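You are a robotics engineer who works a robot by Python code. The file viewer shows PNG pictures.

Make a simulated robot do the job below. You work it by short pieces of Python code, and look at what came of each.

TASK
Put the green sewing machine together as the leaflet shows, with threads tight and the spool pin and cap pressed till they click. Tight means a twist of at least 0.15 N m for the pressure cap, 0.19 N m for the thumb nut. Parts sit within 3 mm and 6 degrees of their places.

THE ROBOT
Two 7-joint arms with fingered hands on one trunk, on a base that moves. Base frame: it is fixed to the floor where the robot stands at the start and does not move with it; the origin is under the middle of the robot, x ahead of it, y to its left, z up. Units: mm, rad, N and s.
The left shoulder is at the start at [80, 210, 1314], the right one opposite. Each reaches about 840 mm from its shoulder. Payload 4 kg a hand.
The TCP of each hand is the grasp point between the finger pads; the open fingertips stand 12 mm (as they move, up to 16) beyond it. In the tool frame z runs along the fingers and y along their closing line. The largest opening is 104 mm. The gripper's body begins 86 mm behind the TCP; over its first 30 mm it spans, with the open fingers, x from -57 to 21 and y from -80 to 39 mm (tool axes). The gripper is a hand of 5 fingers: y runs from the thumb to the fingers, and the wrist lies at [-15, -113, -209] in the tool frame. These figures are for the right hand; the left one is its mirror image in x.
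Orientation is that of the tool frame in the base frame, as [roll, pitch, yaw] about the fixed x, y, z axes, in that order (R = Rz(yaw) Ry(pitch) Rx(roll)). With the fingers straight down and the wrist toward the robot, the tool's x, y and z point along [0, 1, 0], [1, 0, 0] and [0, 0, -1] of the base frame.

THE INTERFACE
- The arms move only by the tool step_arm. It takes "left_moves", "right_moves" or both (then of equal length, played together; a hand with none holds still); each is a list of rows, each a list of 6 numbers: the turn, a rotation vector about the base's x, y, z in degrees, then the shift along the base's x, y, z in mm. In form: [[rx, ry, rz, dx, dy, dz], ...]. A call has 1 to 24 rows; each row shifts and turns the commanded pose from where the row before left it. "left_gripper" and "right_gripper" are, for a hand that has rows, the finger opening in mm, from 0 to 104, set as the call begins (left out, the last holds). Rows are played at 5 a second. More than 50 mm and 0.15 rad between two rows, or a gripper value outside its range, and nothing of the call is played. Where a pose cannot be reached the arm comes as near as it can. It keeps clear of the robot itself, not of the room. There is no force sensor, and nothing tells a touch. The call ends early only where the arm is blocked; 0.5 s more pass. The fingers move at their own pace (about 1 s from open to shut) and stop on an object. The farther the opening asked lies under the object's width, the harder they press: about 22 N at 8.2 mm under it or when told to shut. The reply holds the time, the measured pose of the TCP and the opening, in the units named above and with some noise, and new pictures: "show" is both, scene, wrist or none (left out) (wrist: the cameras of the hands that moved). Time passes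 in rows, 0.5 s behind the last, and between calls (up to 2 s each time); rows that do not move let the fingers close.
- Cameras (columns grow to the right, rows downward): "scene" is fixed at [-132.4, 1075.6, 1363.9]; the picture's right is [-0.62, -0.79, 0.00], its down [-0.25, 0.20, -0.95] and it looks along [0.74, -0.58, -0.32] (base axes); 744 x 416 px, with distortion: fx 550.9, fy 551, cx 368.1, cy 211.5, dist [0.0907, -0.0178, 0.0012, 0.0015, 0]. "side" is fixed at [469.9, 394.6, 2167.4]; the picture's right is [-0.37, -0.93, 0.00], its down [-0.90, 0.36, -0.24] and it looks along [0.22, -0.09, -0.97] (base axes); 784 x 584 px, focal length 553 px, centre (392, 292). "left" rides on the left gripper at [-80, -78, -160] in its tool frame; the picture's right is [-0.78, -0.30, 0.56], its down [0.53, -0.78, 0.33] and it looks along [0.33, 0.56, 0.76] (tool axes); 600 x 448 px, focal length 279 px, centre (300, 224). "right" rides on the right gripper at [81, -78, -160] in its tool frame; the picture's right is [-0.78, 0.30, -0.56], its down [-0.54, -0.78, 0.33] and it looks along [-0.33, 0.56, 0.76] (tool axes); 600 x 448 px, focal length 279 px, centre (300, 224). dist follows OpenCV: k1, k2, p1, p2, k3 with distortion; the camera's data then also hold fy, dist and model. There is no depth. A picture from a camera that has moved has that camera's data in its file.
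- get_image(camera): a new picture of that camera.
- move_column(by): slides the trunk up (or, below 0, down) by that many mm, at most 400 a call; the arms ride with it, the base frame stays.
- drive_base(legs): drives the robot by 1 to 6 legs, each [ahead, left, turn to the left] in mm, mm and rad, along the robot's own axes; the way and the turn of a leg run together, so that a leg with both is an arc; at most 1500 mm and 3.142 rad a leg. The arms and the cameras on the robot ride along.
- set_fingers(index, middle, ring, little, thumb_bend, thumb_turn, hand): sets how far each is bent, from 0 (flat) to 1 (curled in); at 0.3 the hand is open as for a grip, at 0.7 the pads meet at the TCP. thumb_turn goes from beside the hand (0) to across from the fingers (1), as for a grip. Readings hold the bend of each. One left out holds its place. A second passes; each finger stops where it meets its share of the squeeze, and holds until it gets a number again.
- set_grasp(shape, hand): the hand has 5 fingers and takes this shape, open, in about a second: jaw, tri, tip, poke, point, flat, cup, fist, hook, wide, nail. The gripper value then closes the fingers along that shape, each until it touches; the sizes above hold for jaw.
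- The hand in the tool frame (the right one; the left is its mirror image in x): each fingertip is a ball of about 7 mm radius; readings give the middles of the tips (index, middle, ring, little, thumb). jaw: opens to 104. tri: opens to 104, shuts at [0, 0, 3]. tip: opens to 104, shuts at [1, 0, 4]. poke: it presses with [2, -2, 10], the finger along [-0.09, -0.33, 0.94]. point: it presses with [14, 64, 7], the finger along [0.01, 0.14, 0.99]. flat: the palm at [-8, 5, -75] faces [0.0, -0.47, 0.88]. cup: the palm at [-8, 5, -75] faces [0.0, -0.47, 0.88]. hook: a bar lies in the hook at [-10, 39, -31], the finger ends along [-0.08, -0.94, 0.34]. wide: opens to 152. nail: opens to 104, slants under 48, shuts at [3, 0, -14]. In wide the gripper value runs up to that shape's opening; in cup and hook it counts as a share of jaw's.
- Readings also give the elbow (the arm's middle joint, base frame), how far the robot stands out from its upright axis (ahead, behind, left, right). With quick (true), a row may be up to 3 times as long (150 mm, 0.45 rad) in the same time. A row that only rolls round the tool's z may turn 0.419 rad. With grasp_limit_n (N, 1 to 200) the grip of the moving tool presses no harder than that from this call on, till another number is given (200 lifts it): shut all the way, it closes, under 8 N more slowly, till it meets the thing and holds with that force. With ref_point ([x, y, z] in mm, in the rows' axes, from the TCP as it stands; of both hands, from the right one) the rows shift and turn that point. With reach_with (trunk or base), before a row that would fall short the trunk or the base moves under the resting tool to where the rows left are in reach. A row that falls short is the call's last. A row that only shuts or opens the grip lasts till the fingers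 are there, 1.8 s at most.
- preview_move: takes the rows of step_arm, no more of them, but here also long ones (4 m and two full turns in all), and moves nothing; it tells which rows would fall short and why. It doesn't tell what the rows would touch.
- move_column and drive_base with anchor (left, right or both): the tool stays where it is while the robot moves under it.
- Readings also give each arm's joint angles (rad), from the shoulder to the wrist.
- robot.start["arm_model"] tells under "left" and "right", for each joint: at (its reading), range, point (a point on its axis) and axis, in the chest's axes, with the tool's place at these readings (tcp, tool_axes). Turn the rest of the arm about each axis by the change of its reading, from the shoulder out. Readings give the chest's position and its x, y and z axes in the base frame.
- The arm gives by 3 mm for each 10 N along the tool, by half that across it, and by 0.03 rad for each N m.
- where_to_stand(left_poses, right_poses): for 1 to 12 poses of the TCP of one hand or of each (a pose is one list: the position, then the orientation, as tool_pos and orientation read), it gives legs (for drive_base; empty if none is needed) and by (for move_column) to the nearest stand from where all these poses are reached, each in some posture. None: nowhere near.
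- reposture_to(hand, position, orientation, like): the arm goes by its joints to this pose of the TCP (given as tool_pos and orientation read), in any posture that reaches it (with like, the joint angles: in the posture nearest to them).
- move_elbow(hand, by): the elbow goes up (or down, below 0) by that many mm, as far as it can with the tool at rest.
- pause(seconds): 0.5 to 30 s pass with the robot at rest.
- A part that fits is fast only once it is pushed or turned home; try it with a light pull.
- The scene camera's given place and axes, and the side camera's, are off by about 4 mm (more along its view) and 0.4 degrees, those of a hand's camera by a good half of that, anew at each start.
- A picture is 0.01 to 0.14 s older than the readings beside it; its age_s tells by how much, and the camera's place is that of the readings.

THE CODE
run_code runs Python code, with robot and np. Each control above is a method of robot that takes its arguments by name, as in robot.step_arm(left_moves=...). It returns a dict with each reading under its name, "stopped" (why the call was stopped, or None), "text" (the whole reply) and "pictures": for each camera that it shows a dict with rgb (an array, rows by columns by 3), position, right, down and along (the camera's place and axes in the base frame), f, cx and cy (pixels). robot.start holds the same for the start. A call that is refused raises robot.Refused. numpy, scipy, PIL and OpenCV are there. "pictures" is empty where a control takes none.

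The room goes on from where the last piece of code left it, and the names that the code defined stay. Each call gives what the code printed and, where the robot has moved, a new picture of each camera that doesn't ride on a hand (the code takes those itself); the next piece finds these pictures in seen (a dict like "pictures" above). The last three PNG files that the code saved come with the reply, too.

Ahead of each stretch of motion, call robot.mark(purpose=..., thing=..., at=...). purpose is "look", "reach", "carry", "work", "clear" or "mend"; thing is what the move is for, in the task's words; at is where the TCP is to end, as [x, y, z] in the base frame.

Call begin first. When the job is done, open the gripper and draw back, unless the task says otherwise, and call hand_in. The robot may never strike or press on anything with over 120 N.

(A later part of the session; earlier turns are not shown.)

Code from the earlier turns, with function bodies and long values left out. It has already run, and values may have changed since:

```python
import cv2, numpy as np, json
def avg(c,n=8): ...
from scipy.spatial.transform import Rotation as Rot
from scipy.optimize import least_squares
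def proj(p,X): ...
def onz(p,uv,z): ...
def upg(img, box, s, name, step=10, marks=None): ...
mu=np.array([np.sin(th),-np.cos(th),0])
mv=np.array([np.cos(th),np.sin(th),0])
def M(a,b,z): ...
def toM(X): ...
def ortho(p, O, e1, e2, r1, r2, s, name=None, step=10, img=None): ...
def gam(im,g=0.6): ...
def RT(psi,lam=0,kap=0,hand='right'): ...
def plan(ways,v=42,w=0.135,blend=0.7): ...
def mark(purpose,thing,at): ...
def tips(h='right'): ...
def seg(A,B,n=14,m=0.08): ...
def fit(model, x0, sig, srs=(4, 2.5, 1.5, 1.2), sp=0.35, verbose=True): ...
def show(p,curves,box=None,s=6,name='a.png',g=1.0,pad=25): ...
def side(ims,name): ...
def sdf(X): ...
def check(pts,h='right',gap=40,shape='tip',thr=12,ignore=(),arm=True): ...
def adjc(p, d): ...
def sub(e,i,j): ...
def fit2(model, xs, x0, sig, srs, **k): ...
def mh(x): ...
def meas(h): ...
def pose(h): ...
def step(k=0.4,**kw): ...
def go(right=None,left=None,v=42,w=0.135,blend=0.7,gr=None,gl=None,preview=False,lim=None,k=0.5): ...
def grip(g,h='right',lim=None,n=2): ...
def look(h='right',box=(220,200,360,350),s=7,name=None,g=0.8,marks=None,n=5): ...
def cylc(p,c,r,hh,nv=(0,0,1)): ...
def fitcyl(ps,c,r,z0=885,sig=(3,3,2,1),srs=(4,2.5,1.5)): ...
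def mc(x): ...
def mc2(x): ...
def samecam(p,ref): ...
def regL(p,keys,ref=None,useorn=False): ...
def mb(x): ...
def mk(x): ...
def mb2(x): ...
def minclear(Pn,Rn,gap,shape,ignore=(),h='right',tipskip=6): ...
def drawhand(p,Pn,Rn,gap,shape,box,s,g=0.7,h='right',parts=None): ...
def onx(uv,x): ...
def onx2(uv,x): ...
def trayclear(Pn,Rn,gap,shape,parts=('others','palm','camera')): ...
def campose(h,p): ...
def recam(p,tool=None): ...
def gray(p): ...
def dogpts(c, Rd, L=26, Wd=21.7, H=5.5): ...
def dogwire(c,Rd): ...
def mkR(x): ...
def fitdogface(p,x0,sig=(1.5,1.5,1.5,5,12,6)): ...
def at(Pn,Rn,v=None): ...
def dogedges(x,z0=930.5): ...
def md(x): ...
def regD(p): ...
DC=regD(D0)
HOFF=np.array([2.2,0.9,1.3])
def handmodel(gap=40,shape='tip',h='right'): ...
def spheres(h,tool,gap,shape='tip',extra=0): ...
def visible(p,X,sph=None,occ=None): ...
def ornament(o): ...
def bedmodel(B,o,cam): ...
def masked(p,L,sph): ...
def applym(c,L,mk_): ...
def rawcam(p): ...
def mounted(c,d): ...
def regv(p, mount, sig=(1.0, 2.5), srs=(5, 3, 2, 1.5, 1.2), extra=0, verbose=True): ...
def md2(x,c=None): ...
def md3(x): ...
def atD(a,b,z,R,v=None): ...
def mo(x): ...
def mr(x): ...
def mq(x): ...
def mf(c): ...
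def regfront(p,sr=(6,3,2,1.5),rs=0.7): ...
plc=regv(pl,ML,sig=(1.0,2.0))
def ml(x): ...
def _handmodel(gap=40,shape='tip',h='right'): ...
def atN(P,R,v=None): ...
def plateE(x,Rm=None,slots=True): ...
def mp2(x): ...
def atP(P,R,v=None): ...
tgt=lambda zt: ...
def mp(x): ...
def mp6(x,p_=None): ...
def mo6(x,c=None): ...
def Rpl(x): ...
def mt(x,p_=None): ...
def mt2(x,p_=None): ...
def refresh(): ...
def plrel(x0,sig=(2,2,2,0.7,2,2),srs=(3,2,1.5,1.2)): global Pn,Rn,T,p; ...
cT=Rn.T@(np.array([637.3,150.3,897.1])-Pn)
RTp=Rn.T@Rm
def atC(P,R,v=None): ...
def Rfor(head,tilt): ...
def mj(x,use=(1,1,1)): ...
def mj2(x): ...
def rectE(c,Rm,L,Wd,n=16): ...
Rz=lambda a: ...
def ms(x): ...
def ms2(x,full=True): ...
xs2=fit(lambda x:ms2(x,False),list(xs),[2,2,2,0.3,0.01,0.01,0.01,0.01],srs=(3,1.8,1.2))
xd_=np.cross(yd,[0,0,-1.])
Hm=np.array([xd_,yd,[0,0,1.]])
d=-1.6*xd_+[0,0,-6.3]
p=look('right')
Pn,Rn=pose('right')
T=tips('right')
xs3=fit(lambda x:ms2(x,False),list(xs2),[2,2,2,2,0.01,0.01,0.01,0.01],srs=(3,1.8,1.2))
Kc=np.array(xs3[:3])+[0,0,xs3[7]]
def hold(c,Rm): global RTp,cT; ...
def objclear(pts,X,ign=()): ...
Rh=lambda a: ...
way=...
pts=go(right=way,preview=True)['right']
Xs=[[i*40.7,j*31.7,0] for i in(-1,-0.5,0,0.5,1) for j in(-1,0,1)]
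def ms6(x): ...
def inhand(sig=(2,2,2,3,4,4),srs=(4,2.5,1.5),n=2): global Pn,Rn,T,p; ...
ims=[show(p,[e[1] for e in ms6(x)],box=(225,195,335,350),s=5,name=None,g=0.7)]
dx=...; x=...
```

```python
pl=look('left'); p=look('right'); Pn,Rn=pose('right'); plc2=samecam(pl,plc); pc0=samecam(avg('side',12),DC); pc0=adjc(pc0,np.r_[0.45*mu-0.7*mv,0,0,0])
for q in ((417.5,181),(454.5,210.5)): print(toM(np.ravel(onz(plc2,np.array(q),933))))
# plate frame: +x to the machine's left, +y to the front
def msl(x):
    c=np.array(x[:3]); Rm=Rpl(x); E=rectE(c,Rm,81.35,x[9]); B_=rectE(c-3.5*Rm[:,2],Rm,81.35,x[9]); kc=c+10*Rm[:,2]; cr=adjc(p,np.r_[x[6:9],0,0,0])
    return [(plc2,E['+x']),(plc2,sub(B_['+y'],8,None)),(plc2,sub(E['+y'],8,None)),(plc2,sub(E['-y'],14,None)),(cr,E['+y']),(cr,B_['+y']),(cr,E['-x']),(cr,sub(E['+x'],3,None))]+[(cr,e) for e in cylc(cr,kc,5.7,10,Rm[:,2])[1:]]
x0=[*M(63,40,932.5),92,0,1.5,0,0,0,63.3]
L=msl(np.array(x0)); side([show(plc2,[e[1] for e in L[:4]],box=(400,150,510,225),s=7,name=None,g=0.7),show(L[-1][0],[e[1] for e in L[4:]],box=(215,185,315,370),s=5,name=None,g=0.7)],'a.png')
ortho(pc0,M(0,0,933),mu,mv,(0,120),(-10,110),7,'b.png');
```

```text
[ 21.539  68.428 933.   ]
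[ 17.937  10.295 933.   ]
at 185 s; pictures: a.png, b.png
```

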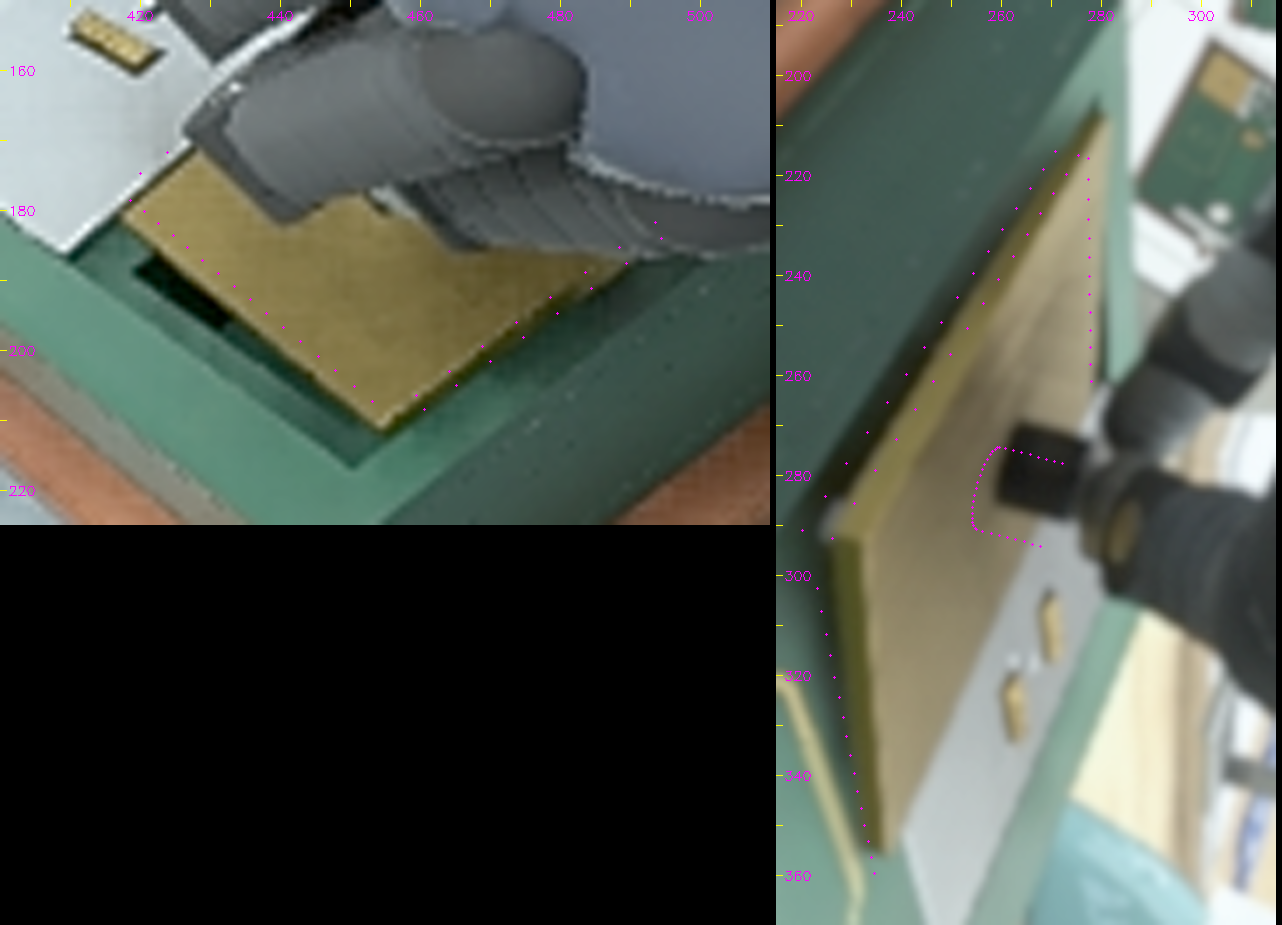

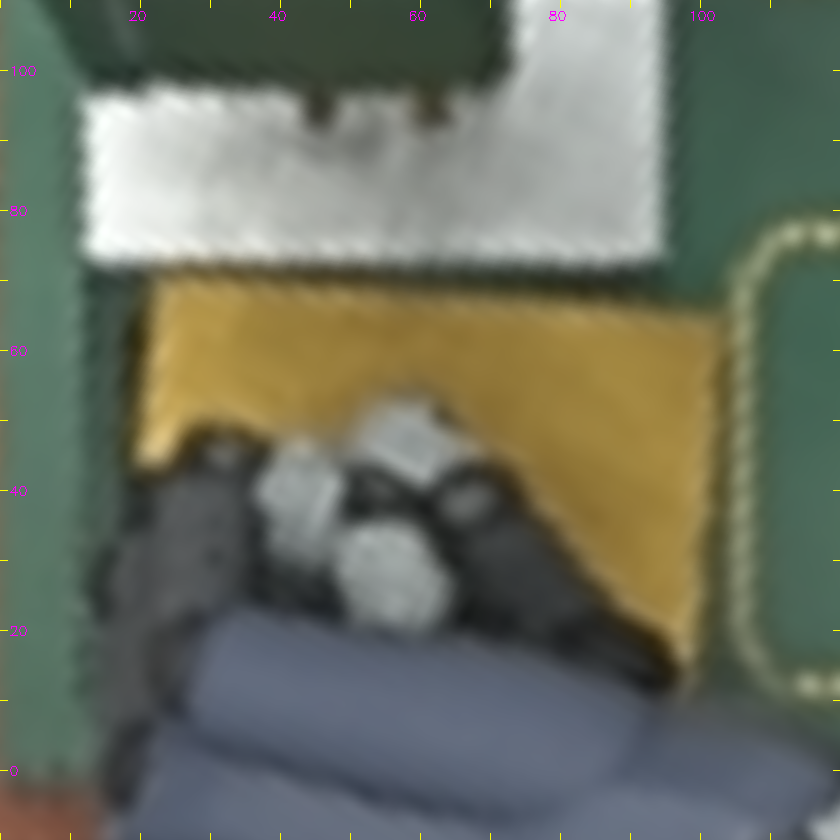

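```python
def msl(x):
    c=np.array(x[:3]); Rm=Rpl(x); E=rectE(c,Rm,81.35,x[9]); B_=rectE(c-3.5*Rm[:,2],Rm,81.35,x[9]); kc=c+10*Rm[:,2]; cr=adjc(p,np.r_[x[6:9],0,0,0])
    return [(plc2,E['+x']),(plc2,sub(B_['+y'],8,None)),(plc2,sub(E['+y'],8,None)),(plc2,sub(E['-y'],14,None)),(cr,E['+y']),(cr,B_['+y']),(cr,E['-x']),(cr,sub(E['+x'],3,None))]+[(cr,e) for e in cylc(cr,kc,5.7,10,Rm[:,2])[1:]]+[(pc0,E['-y']),(pc0,sub(E['-x'],0,12)),(pc0,sub(E['+x'],0,6))]
x0=[*M(60.3,36.7,933),92.7,2,1.5,0,0,1.5,63]
xl=fit(msl,x0,[2,2,2,2,3,3,2,2,2,1],srs=(3,2,1.5,1.2)); print(toM(xl[:3]))
L=msl(xl); side([show(plc2,[e[1] for e in L[:4]],box=(400,150,510,225),s=7,name=None,g=0.7),show(L[5][0],[e[1] for e in L[4:11]],box=(215,185,315,370),s=5,name=None,g=0.7)],'a.png')
Rm=Rpl(xl); print([toM(np.array(xl[:3])+Rm@[i*40.7,j*xl[9]/2,-3.5]).round(1) for j in(-1,1) for i in(1,-1)])
xn=fit(lambda x:[(plc2,seg(M(12.3,x[0],929.9),M(40,x[0]+x[1],929.9),10)),(pc0,seg(M(14,x[0],929.9),M(92,x[0]+x[1]*2.8,929.9),24))],[73,0],[2,0.5],srs=(1.2,1.0))
T=tips('right'); print(toM(Pn+Rn@(T[0]+HOFF)+xl[6:9]),toM(Pn+Rn@(T[4]+HOFF)+xl[6:9]),toM(np.array(xl[:3])+10*Rm[:,2]))
```

```text
fit [633.78 489.67 933.48  92.21   1.82   1.46   6.82   4.16  -0.92  65.96] sd [0.33 0.12 0.52 0.2  0.26 0.17 0.77 0.69 0.59 0.41] n 130 med 0.25
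[ 60.078  39.39  933.478]
[array([ 22.2,  75.3, 927.9]), array([103.4,  68.9, 930. ]), array([ 17. ,   9.6, 930. ]), array([ 98.1,   3.2, 932.1])]
fit [73.62 -0.27] sd [0.21 0.16] n 34 med 0.05
[ 43.766  44.217 949.047] [ 55.674  48.18  951.84 ] [ 59.85   39.726 943.47 ]
at 185 s; pictures: a.png
```

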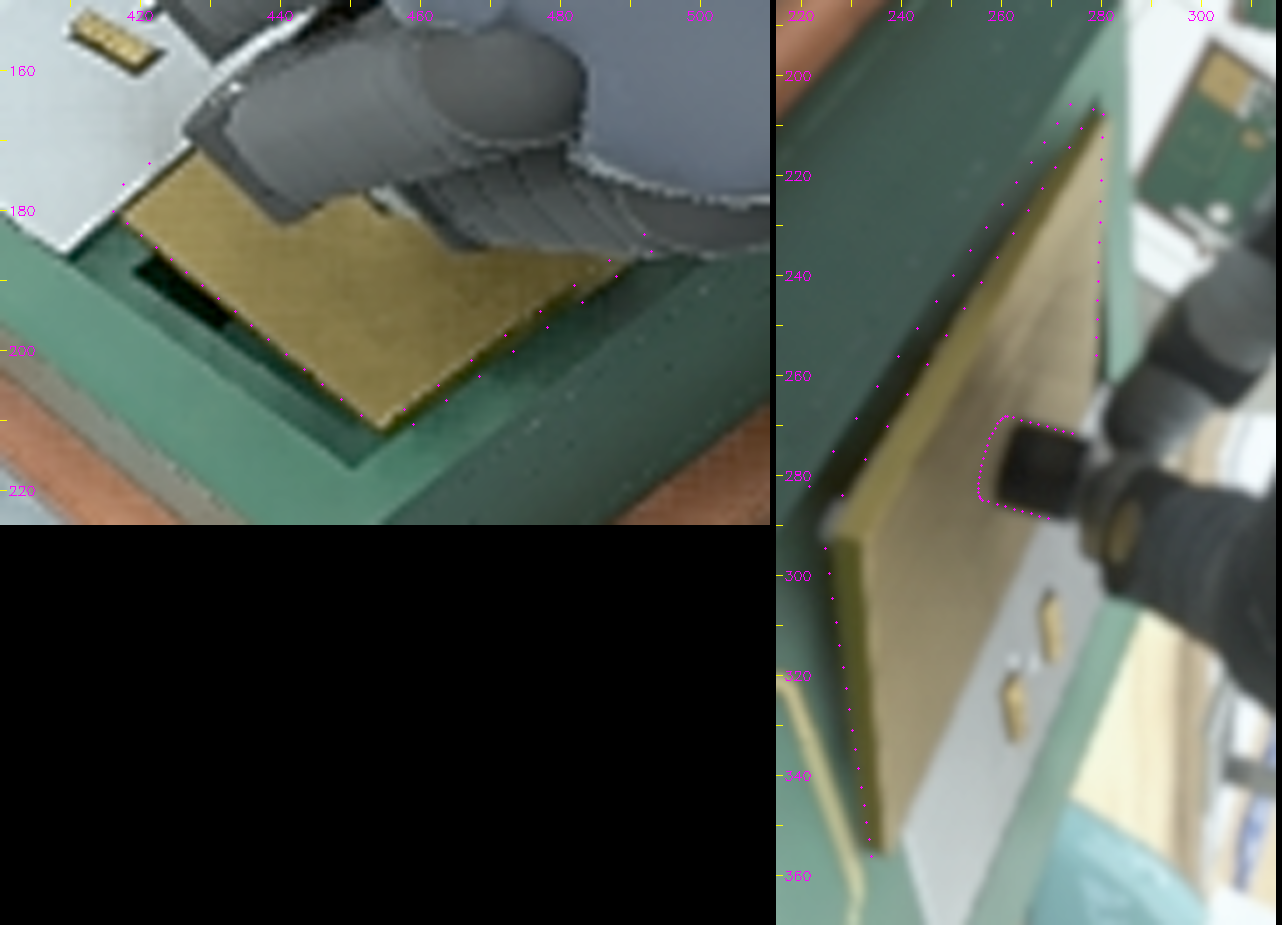

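```python
def cornr(x):
    c=np.array(x[:3]); Rm=Rpl(x); cr=adjc(p,np.r_[x[6:9],0,0,0]); C=lambda i,j,k=0: c+Rm@[i*40.67,j*x[9]/2,-3.5*k]
    r_=[proj(cr,C(1,1))[0]-[281.5,208.5],proj(cr,C(-1,1))[0]-[232,292.5],proj(cr,C(-1,-1))[0]-[238,355.5],proj(cr,C(-1,1,1))[0]-[226.8,291.3],proj(plc2,C(1,-1))[0]-[417.3,180.7],proj(plc2,C(1,1))[0]-[454.3,210.3]]
    r_+=[proj(pc0,C(1,-1))[0]-proj(pc0,M(22,70.5,933))[0],proj(pc0,C(-1,-1))[0]-proj(pc0,M(103.5,65,933))[0]]
    return np.r_[np.ravel(r_)/0.5,np.array(x[6:9])/2,(x[9]-63)/1]
o=least_squares(cornr,np.array(x0,float)); xl=o.x; print(xl.round(2),toM(xl[:3]).round(1),np.abs(o.fun).max().round(1))
Rm=Rpl(xl); print([toM(np.array(xl[:3])+Rm@[i*40.7,j*xl[9]/2,-3.5]).round(1) for j in(-1,1) for i in(1,-1)])
cr=adjc(p,np.r_[xl[6:9],0,0,0])
xk=fit(lambda y:[(cr,e) for e in cylc(cr,xl[:3]+Rm@[y[0],y[1],10],5.7,10,Rm[:,2])[1:]],[0,0],[3,3],srs=(3,2,1.2))
L=msl(xl); side([show(plc2,[e[1] for e in L[:4]],box=(400,150,510,225),s=7,name=None,g=0.7),show(L[5][0],[e[1] for e in L[4:11]],box=(215,185,315,370),s=5,name=None,g=0.7)],'a.png')
print(toM(Pn+Rn@(T[0]+HOFF)+xl[6:9]),toM(Pn+Rn@(T[4]+HOFF)+xl[6:9]),toM(np.array(xl[:3])+Rm@[*xk,10]))
```

```text
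[631.28 489.11 934.97  92.02   3.28   3.04  -0.11  -0.55   0.89  62.46] [ 60.3  36.8 935. ] 1.2
[array([ 22.7,  71. , 927.5]), array([103.7,  64.3, 931.9]), array([ 17.3,   8.9, 931.1]), array([ 98.4,   2.2, 935.4])]
fit [ 1.37 -2.08] sd [0.17 0.2 ] n 36 med 0.21
[ 47.629  36.787 950.853] [ 59.536  40.75  953.645] [ 58.681  39.644 944.745]
at 185 s; pictures: a.png
```

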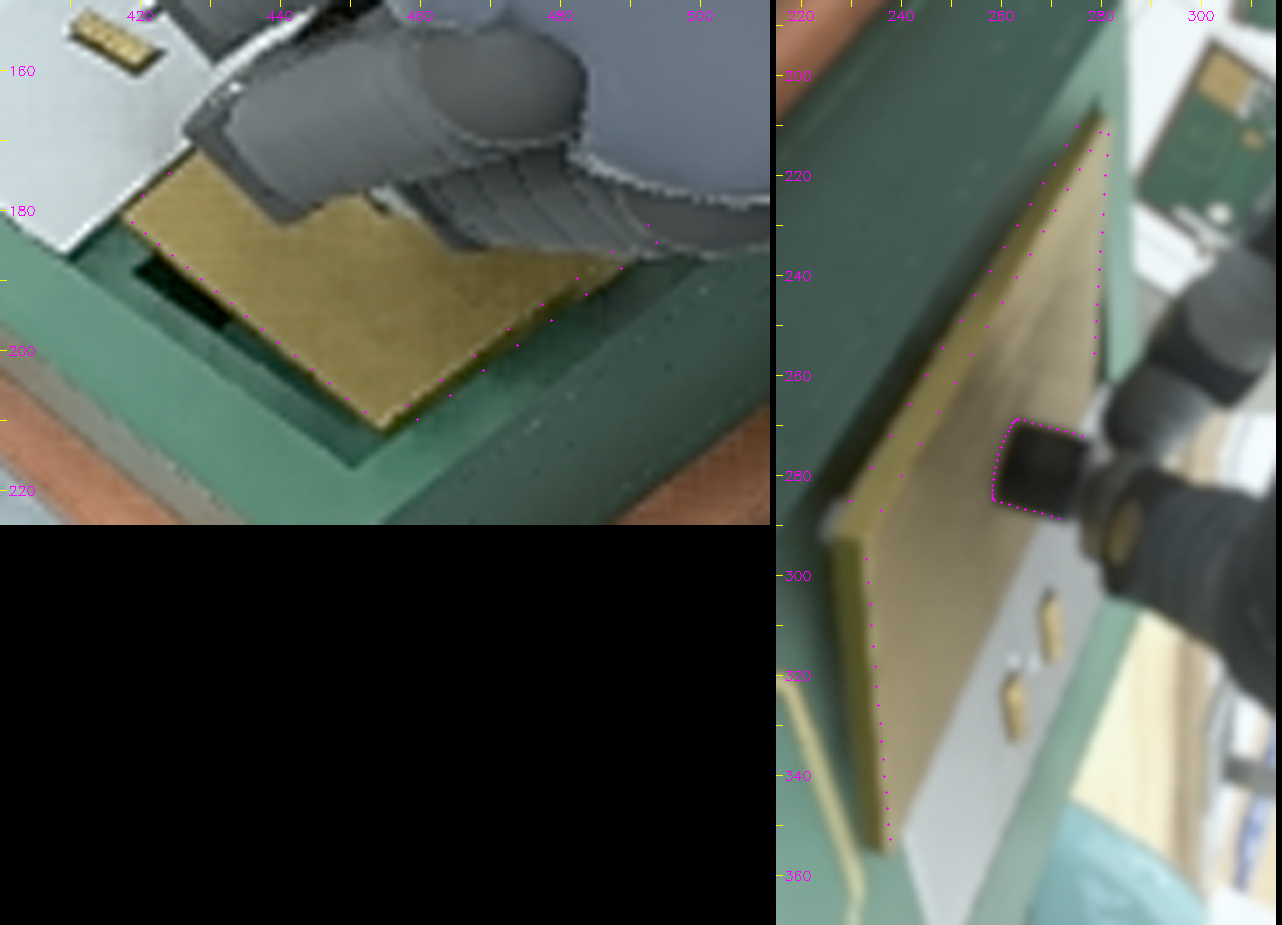

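```python
Kt=np.array(xl[:3])+Rm@[0.3,-0.5,10.5]-xl[6:9]; Pn,Rn=pose('right'); Gc=np.array([2.9,-1.2,4.6])
R3=RT(105,51); tg=Kt+[0,0,-1.3]-R3@Gc
mark('mend','slide plate',tg)
r=go(right=[(tg+[0,0,8.5],R3,3),(tg,R3,5)],gr=27,k=0)
r=grip(0,lim=7,n=1)
def meas_sl(x0,sig=(1.5,1.5,1.5,1.5,2,2,1,1,1,0.01),srs=(2,1.5,1.2)):
    global pl,p,plc2,pc0,Pn,Rn,T
    pl=look('left'); p=look('right'); Pn,Rn=pose('right'); T=tips('right'); plc2=samecam(pl,plc); pc0=samecam(avg('side',12),DC); pc0=adjc(pc0,np.r_[0.45*mu-0.7*mv,0,0,0])
    def m(x):
        L=msl(x); return [L[0],L[2],L[4],L[6],L[7]]+L[11:]
    x=fit(m,x0,sig,srs=srs); Rm=Rpl(x); print(toM(x[:3]).round(1),[toM(np.array(x[:3])+Rm@[i*40.7,j*x[9]/2,-3.5]).round(1).tolist() for j in(-1,1) for i in(1,-1)])
    L=msl(x); side([show(plc2,[e[1] for e in L[:4]],box=(400,150,510,225),s=6,name=None,g=0.7),show(L[5][0],[e[1] for e in L[4:11]],box=(225,185,325,370),s=4,name=None,g=0.7),ortho(pc0,M(0,0,931),mu,mv,(0,110),(-5,95),5)],'a.png'); return x
xl2=meas_sl(xl)
for i in(0,4): print(toM(Pn+Rn@(T[i]+HOFF)+xl2[6:9]).round(1))
```

```text
right n 6 at [630.3 492.5 949.2] err [-0.2  1.3  0.9] [ 0.17 -0.01  0.11] gap 26.7 q [-0.33  0.5  -0.8   1.32  0.24 -0.63 -0.99] elb [ 385.   75. 1047.]
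gap 6.4 tips [1.3, 9.2, 5.5] [0.2, -17.1, 2.8] dev [0.  1.  0.9]
fit [631.26 489.69 933.42  92.27   2.12   1.22   0.85  -0.78  -0.16  62.46] sd [0.25 0.1  0.4  0.23 0.22 0.16 0.68 0.64 0.41 0.01] n 94 med 0.13
[ 59.8  36.9 933.4] [[21.7, 71.0, 927.9], [102.9, 64.7, 929.6], [16.8, 8.8, 930.2], [97.9, 2.5, 931.9]]
[ 48.5  38.6 941.2]
[ 74.8  41.  943.7]
at 187 s; pictures: scene, side, a.png
```

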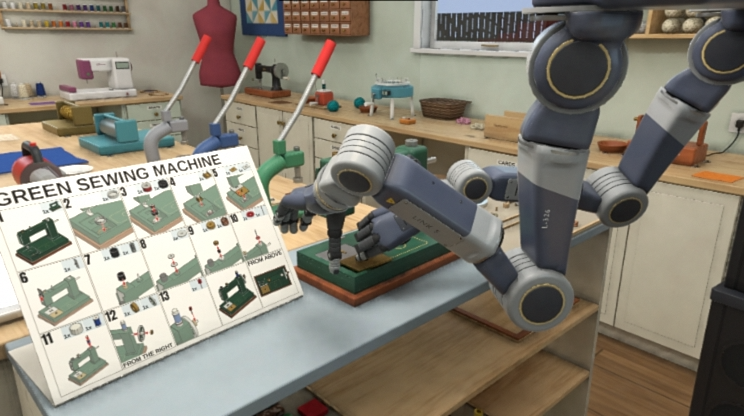

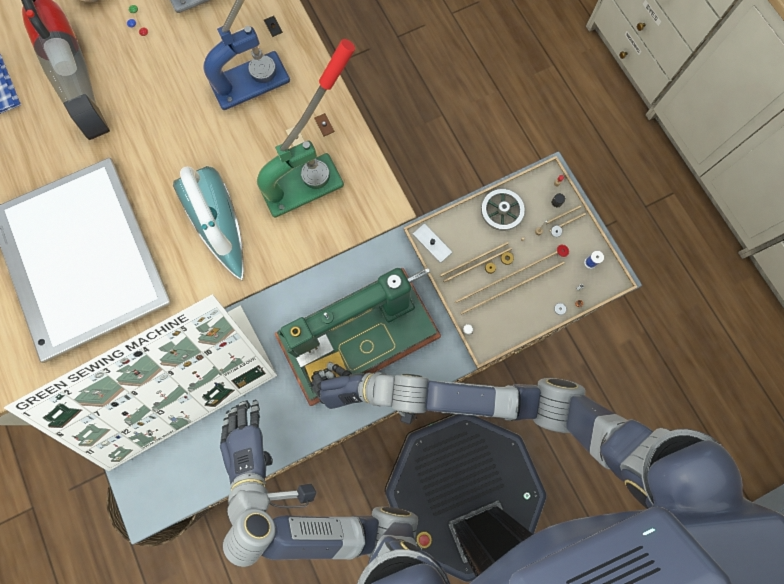

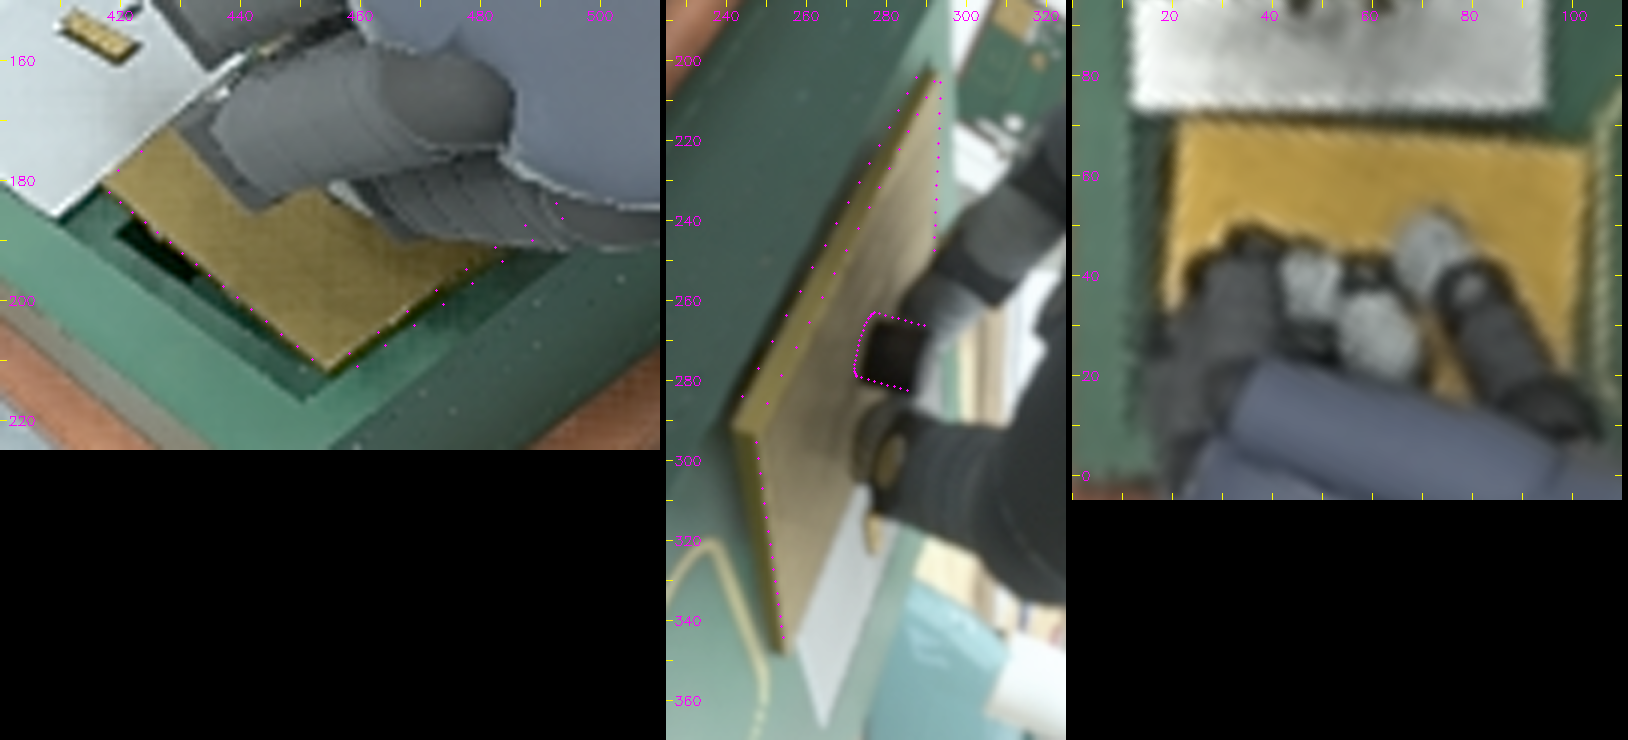

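```python
Pn,Rn=pose('right'); ab=np.array(xl2[:3])-xl2[6:9]-Pn
def rows_about(P_,A_,ab):
    Q=[np.array(q,float)+ab-Rot.from_euler('z',a_,degrees=True).apply(ab) for q,a_ in zip(P_,A_)]
    return [[0,0,float(A_[i+1]-A_[i]),*map(float,Q[i+1]-Q[i])] for i in range(len(Q)-1)]
d1=-6.6*mu+4.0*mv; up=np.array([0,0,1.])
rows=rows_about([0*up,1.5*up,1.5*up,1.5*up+0.5*d1,1.2*up+d1],[0,0,0,2.6,4.5],ab)
mark('carry','slide plate',Pn+d1-4*up)
r=step(k=0,right_moves=rows); print(step.dev.round(1),r['right_finger_gap'],tips('right')[[0,4]])
xl3=meas_sl([*M(53.3,40.8,933.5),96.5,1,1,*xl2[6:]],srs=(3,2,1.5,1.2))
```

```text
[ 0.8 -0.3  0.3] 0.0 [[  2.2   3.8   3.9]
 [  0.5 -16.1   4.4]]
fit [635.49 498.2  932.53  96.53  -0.65  -0.73   1.32  -1.52  -1.62  62.46] sd [0.24 0.12 0.45 0.24 0.36 0.2  0.62 0.88 0.45 0.01] n 78 med 0.15
[ 51.8  42.1 932.5] [[11.2, 73.5, 929.9], [92.6, 73.2, 928.9], [10.9, 11.1, 929.2], [92.3, 10.7, 928.2]]
at 188 s; pictures: scene, side, a.png
```

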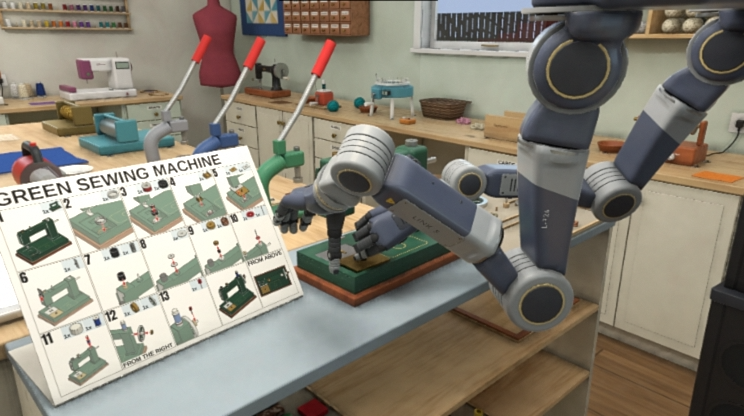

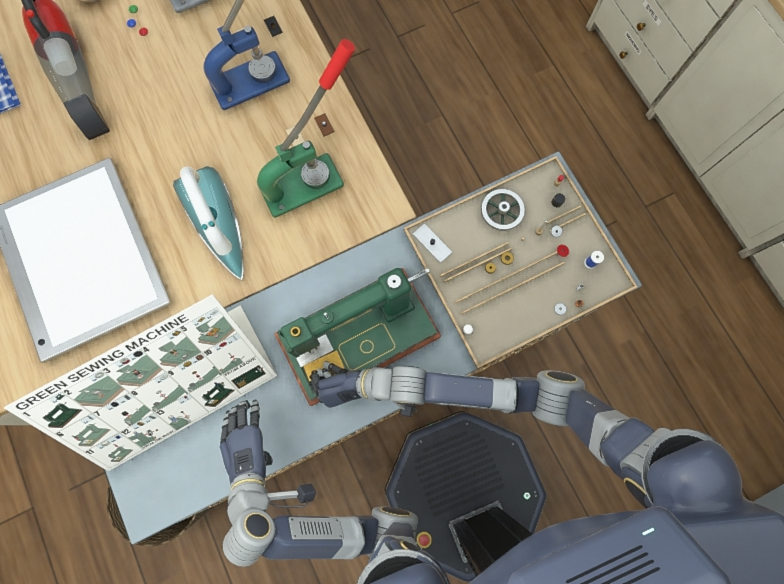

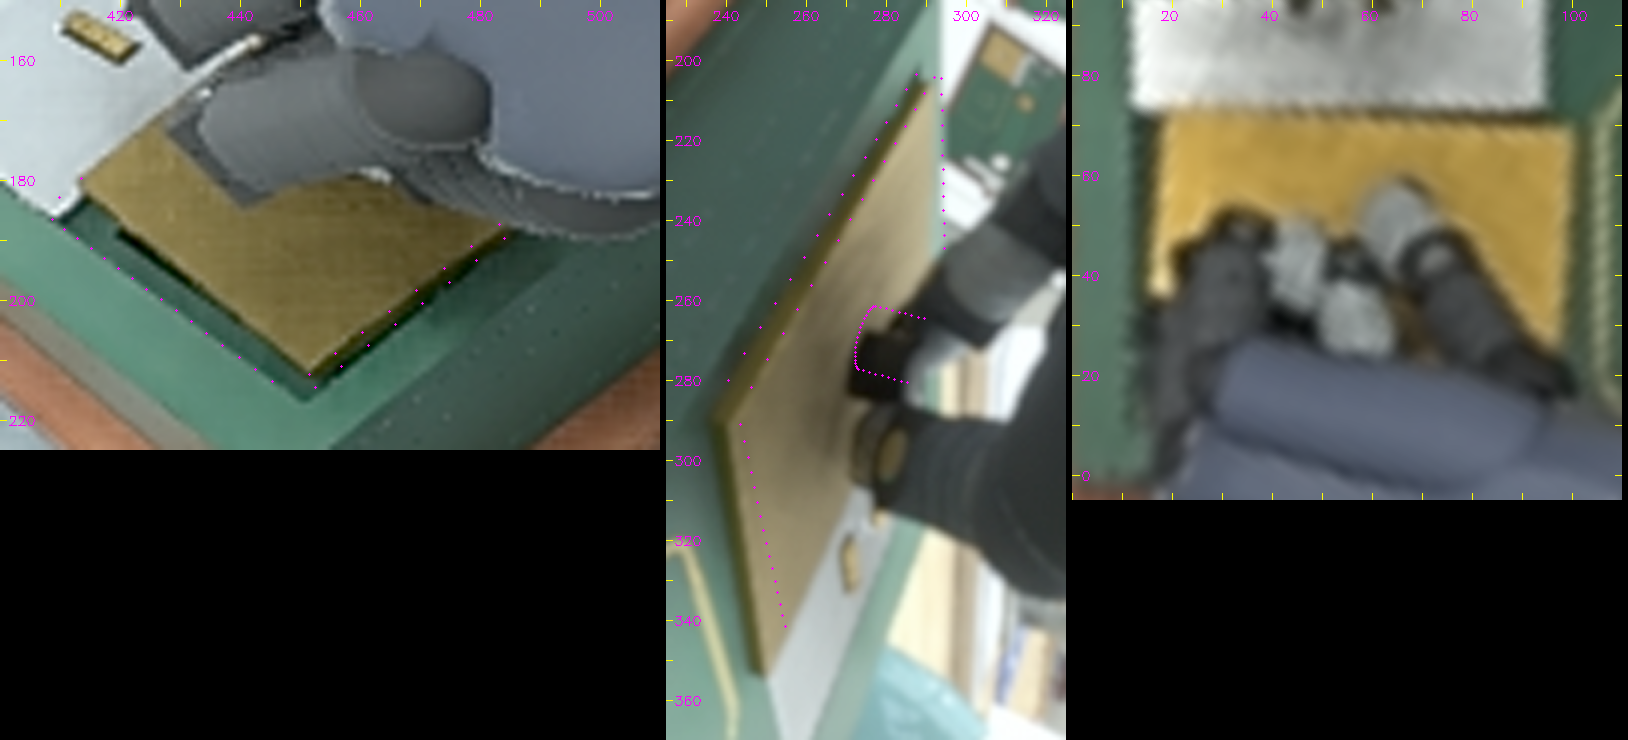

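```python
xl3=meas_sl([*M(57.7,40.2,933.0),94.8,1.5,1.5,*xl2[6:]],srs=(1.8,1.5,1.2))
for i in(0,4): print(toM(Pn+Rn@(T[i]+HOFF)+xl3[6:9]).round(1))
upg(gam(p['rgb'],0.5),(255,240,315,320),12,'b.png');
```

```text
fit [635.2  491.96 932.01  93.74   0.46   0.42   1.58  -1.29  -2.03  62.46] sd [0.3  0.1  0.44 0.24 0.24 0.16 0.65 0.62 0.44 0.01] n 94 med 0.12
[ 58.   41.1 932. ] [[19.0, 74.4, 928.0], [100.3, 70.1, 928.6], [15.7, 12.0, 928.5], [97.0, 7.7, 929.1]]
[ 48.1  41.8 940.8]
[ 67.2  47.7 941.8]
at 188 s; pictures: a.png, b.png
```

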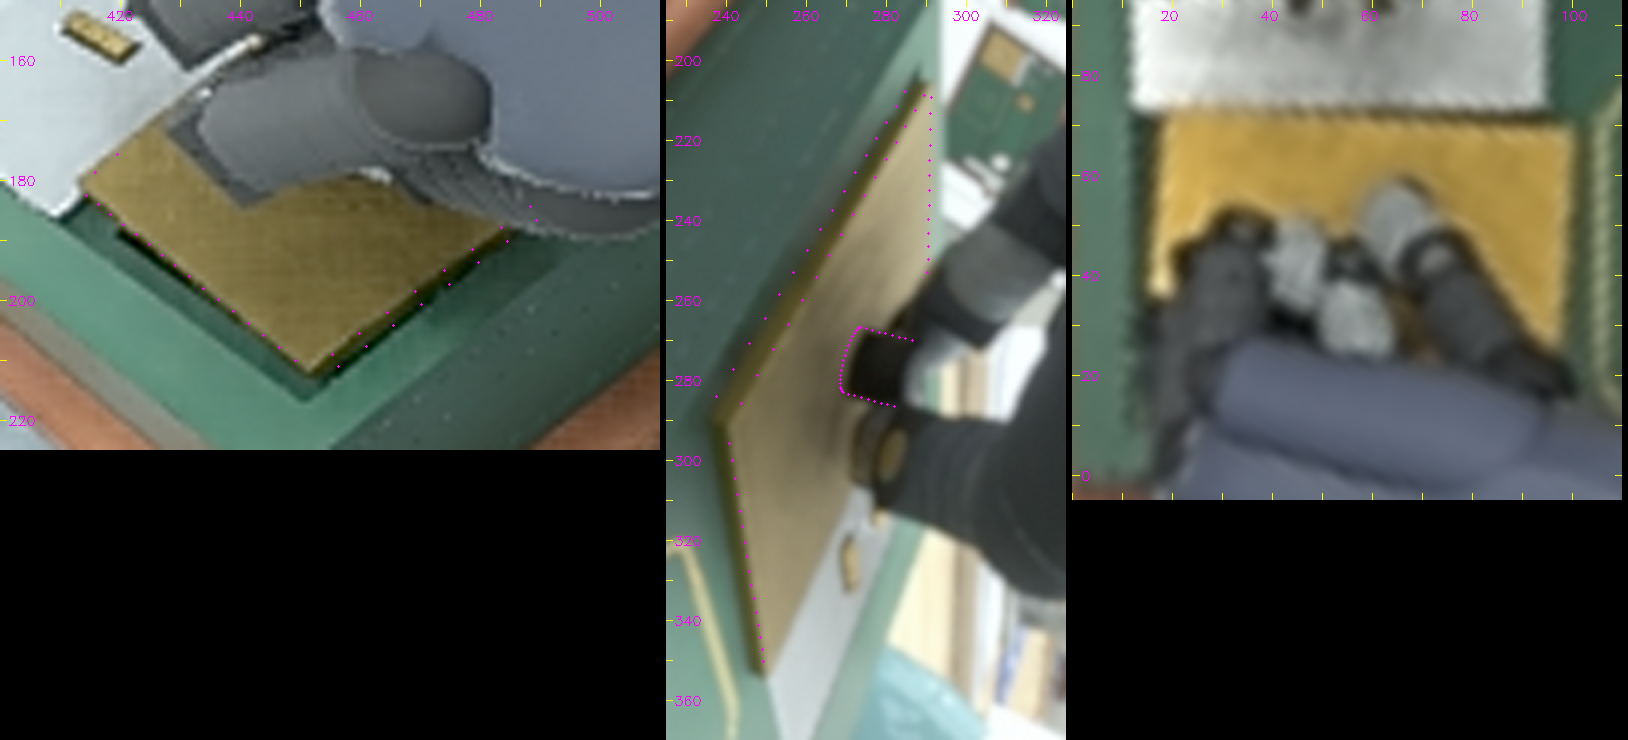

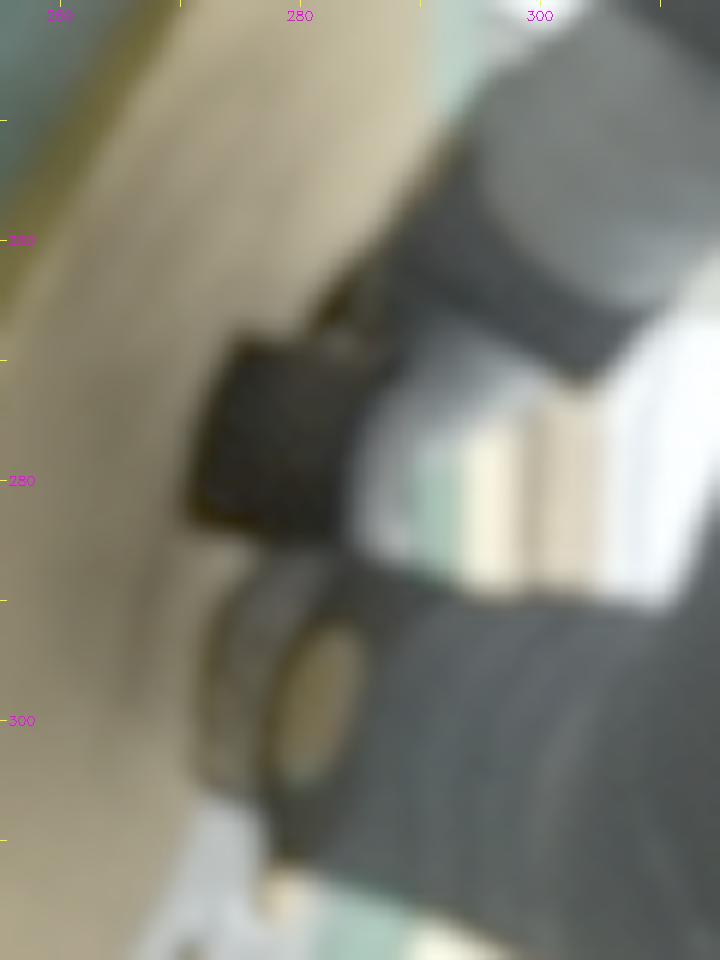

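```python
Pn,Rn=pose('right'); ab=np.array(xl3[:3])-xl3[6:9]-Pn
d1=-6.5*mu-1.0*mv
rows=rows_about([0*up,0.35*d1,0.7*d1,d1-0.5*up],[0,2,3.5,4],ab)
r=step(k=0,right_moves=rows); print(step.dev.round(1),r['right_finger_gap'],tips('right')[[0,4]])
xl4=meas_sl([*M(53.3,41,931),96,0,0,*xl3[6:]],srs=(2,1.5,1.2))
```

```text
[ 0.4 -0.1 -1. ] 0.0 [[  2.1   2.5   3.9]
 [  0.5 -16.1   4.4]]
fit [634.97 496.55 929.41  97.31  -0.    -0.32   1.02  -1.71  -4.32  62.46] sd [0.26 0.11 0.45 0.22 0.45 0.16 0.74 0.67 0.48 0.01] n 86 med 0.2
[ 53.4  41.4 929.4] [[12.4, 72.2, 926.1], [93.8, 73.0, 925.7], [13.0, 9.8, 926.1], [94.4, 10.6, 925.7]]
at 189 s; pictures: scene, side, a.png
```

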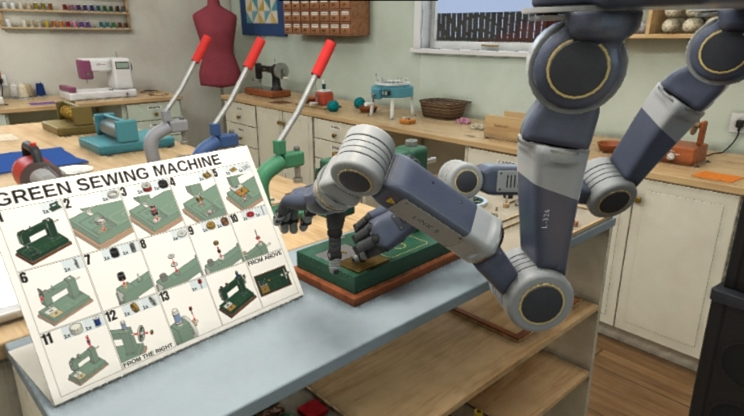

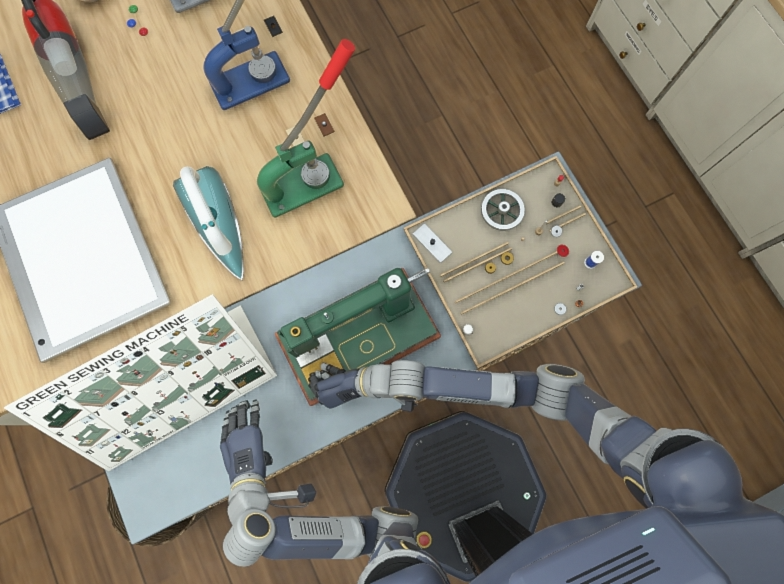

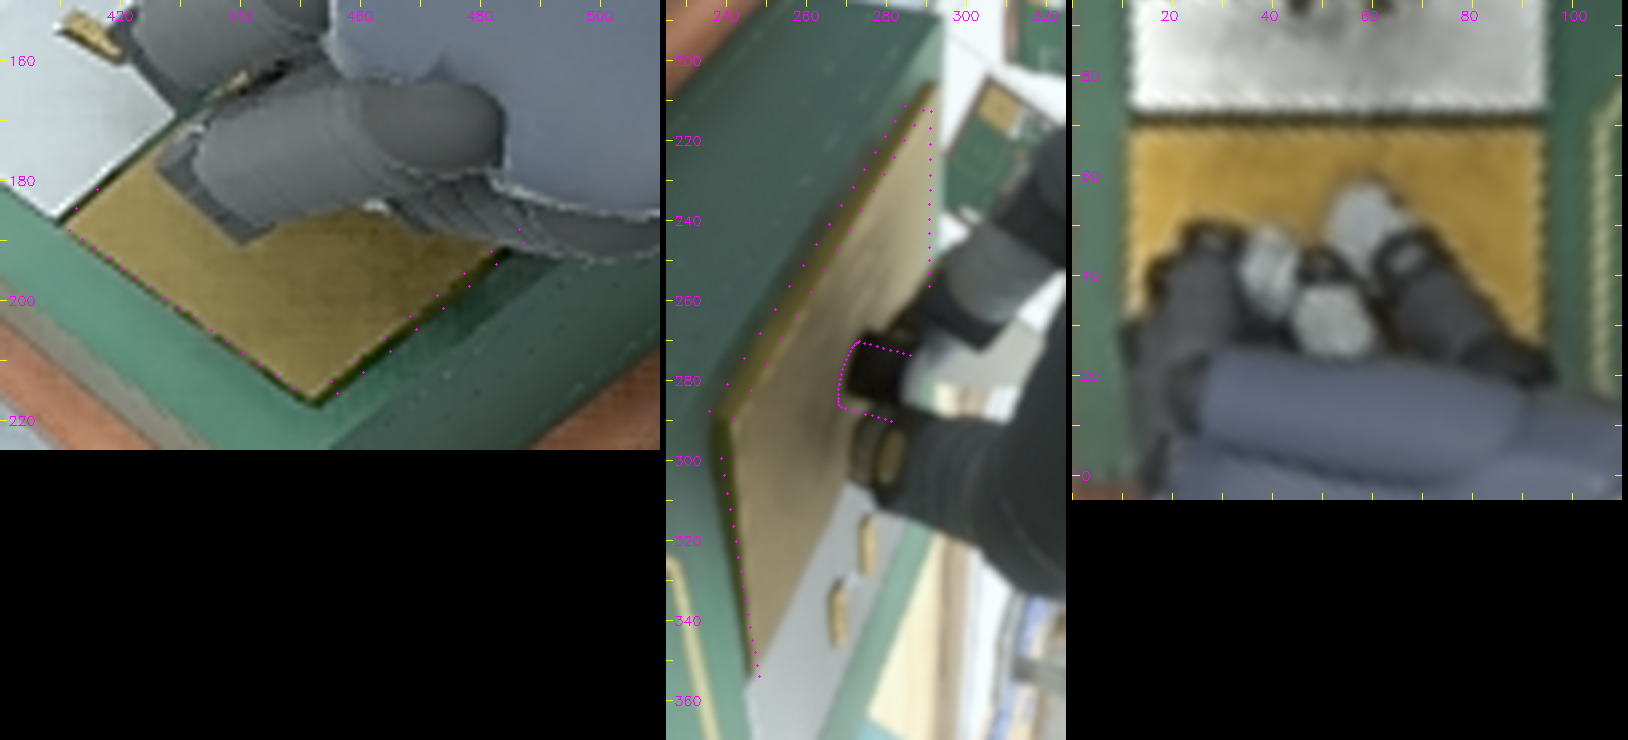

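```python
Pn,Rn=pose('right'); print([toM(Pn+Rn@(T[i]+HOFF)).round(1) for i in(0,4)])
tg=M(53.3,37.6,942.3)-Rn@np.array([2.9,-1.0,4.8]); print(toM(tg)-toM(Pn))
d=tg-Pn
mark('carry','slide plate',tg+3*mv-2*up)
r=step(k=0,right_moves=[[0,0,0,*map(float,0.3*d+[0,0,1])],[0,0,0,*map(float,0.7*d-[0,0,1])]],right_gripper=22)
r=grip(0,lim=7,n=1)
r=step(k=0,right_moves=[[0,0,0,*map(float,1.6*mv)],[0,0,0,*map(float,1.6*mv-0.7*up)],[0,0,0,0,0,-1.5]]); print(step.dev.round(1),r['right_finger_gap'],tips('right')[[0,4]])
xl5=meas_sl([*M(53,41,930),96.75,0,0,0,-1,0,62.5],srs=(2,1.5,1.2))
```

```text
[array([ 41.3,  39.2, 942.4]), array([ 58.7,  45.9, 943.4])]
[ 7.916 -3.38  -1.475]
gap 2.9 tips [1.3, 7.2, 3.4] [-0.3, -5.9, 2.1] dev [ 0.7  0.5 -0.6]
[ 0.1 -0.1  1. ] 1.9 [[ 1.3  7.2  3.4]
 [-0.3 -5.9  2.1]]
fit [635.31 496.69 930.47  97.45   0.85  -1.42   2.78  -2.72   0.95  62.5 ] sd [0.23 0.13 0.52 0.26 0.29 0.2  0.68 0.77 0.53 0.01] n 80 med 0.15
[ 53.3  41.7 930.5] [[12.1, 72.4, 927.5], [93.5, 73.4, 925.5], [12.9, 9.9, 928.4], [94.3, 10.9, 926.4]]
at 193 s; pictures: scene, side, a.png
```

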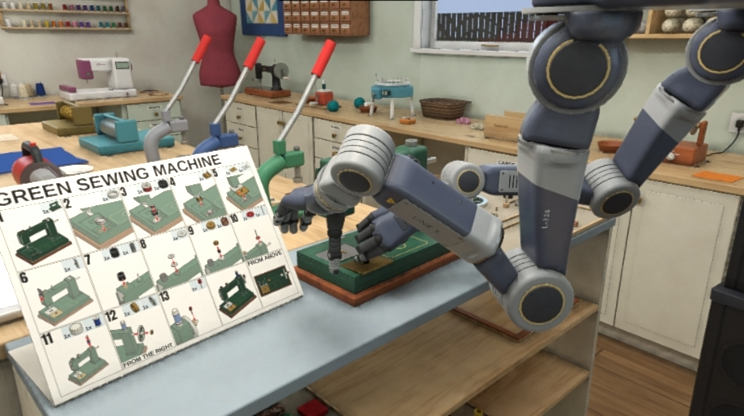

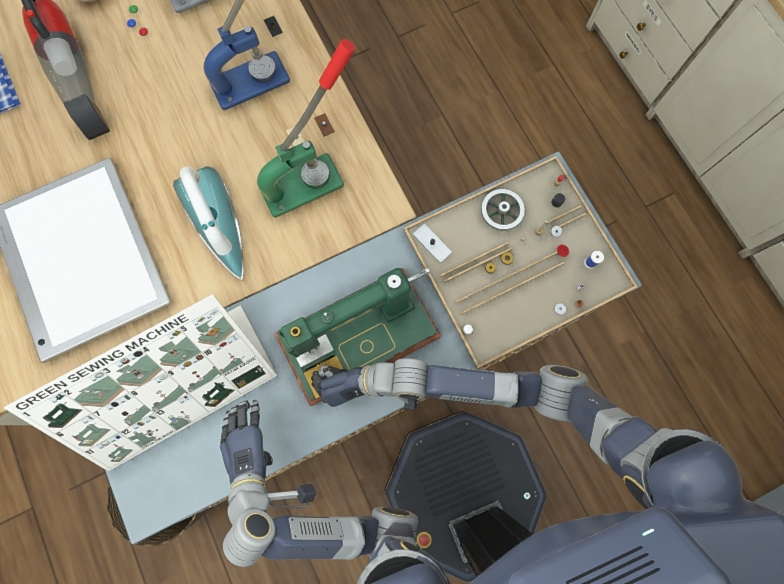

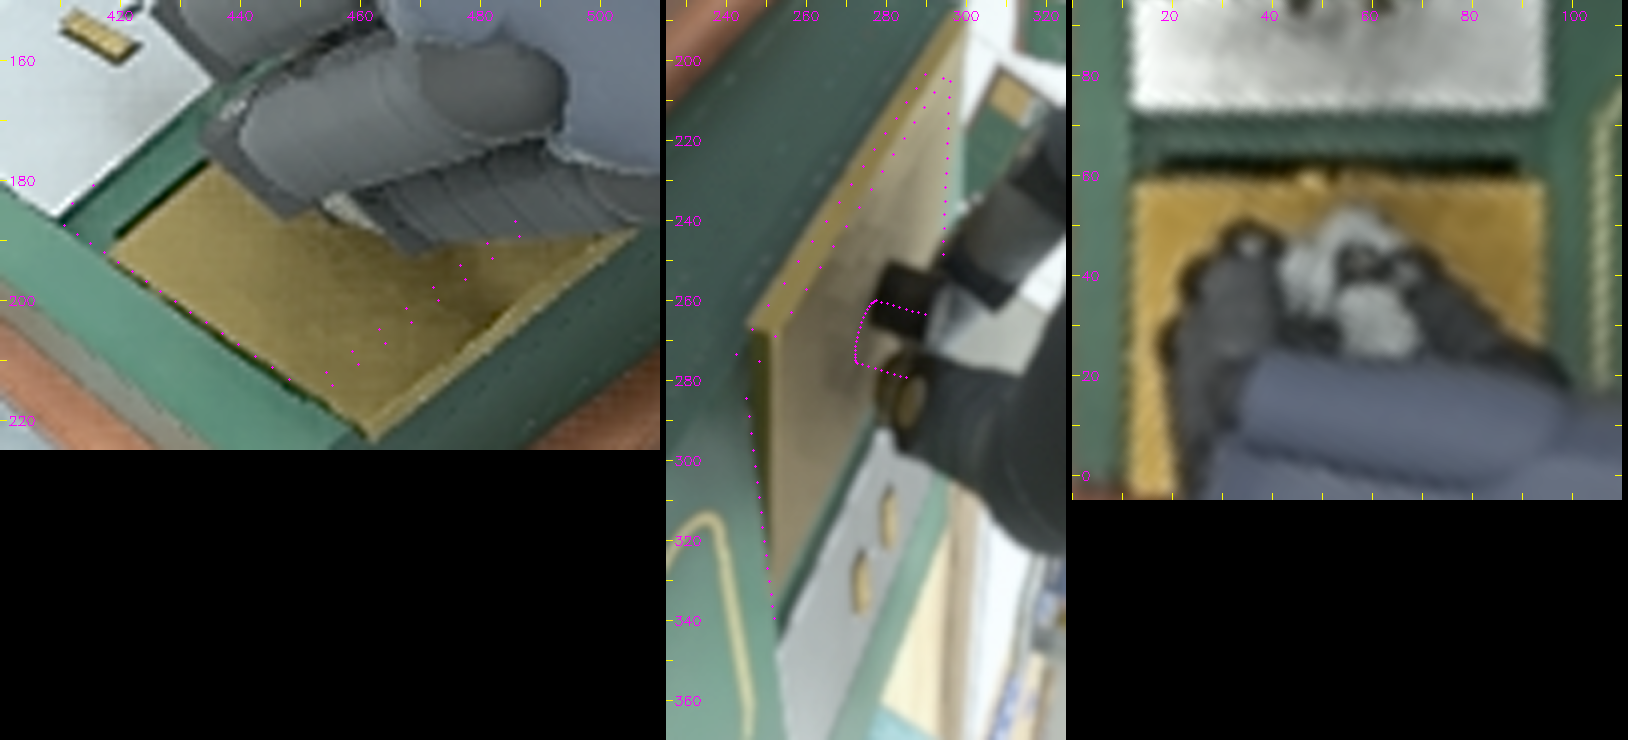

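```python
Pn,Rn=pose('right'); Gc=np.array([2.7,1.4,4.1]); print(toM(Pn+Rn@Gc))
R4=RT(100,51); w=lambda a,b,z,v:(M(a,b,z)-R4@Gc,R4,v)
way=[w(53,44,955,8),w(53,12,957,14),w(53,7,947,7),w(53,12,945,6),w(53,27,944,5)]
check(plan({'right':way},blend=0.4)['right'],'right',2,'tip',8)
mark('mend','slide plate',way[-1][0])
r=go(right=way,blend=0.4,k=0); print(tips('right')[[0,4]])
xl5=meas_sl([*M(53,39,931.5),96.75,3,0,0,-1,0,62.5],srs=(3,2,1.5,1.2))
```

```text
[ 51.122  39.708 940.696]
clear 11 ikerr 0.0 {'index/bed': (np.float64(5.2), 10), 'thumb/bed': (np.float64(4.9), 10)} [-0.42  0.47 -0.74  1.33  0.02 -0.67 -0.78]
right n 11 at [619.6 493.3 948.2] err [ 0.1 -0.3 -0.4] [ 0.32  0.02 -0.26] gap 1.3 q [-0.43  0.47 -0.74  1.34  0.01 -0.67 -0.77] elb [ 371.   83. 1036.]
[[ 1.9  5.3  3.1]
 [ 0.1 -4.8  1.4]]
fit [635.8  497.53 929.01  96.93  -0.44  -0.72   0.75   0.26  -2.16  62.5 ] sd [0.23 0.1  0.42 0.2  0.31 0.2  0.77 0.47 0.39 0.01] n 97 med 0.13
[ 52.5  42.3 929. ] [[11.7, 73.5, 926.3], [93.1, 73.7, 925.2], [11.9, 11.0, 925.8], [93.3, 11.2, 924.8]]
at 196 s; pictures: scene, side, a.png
```

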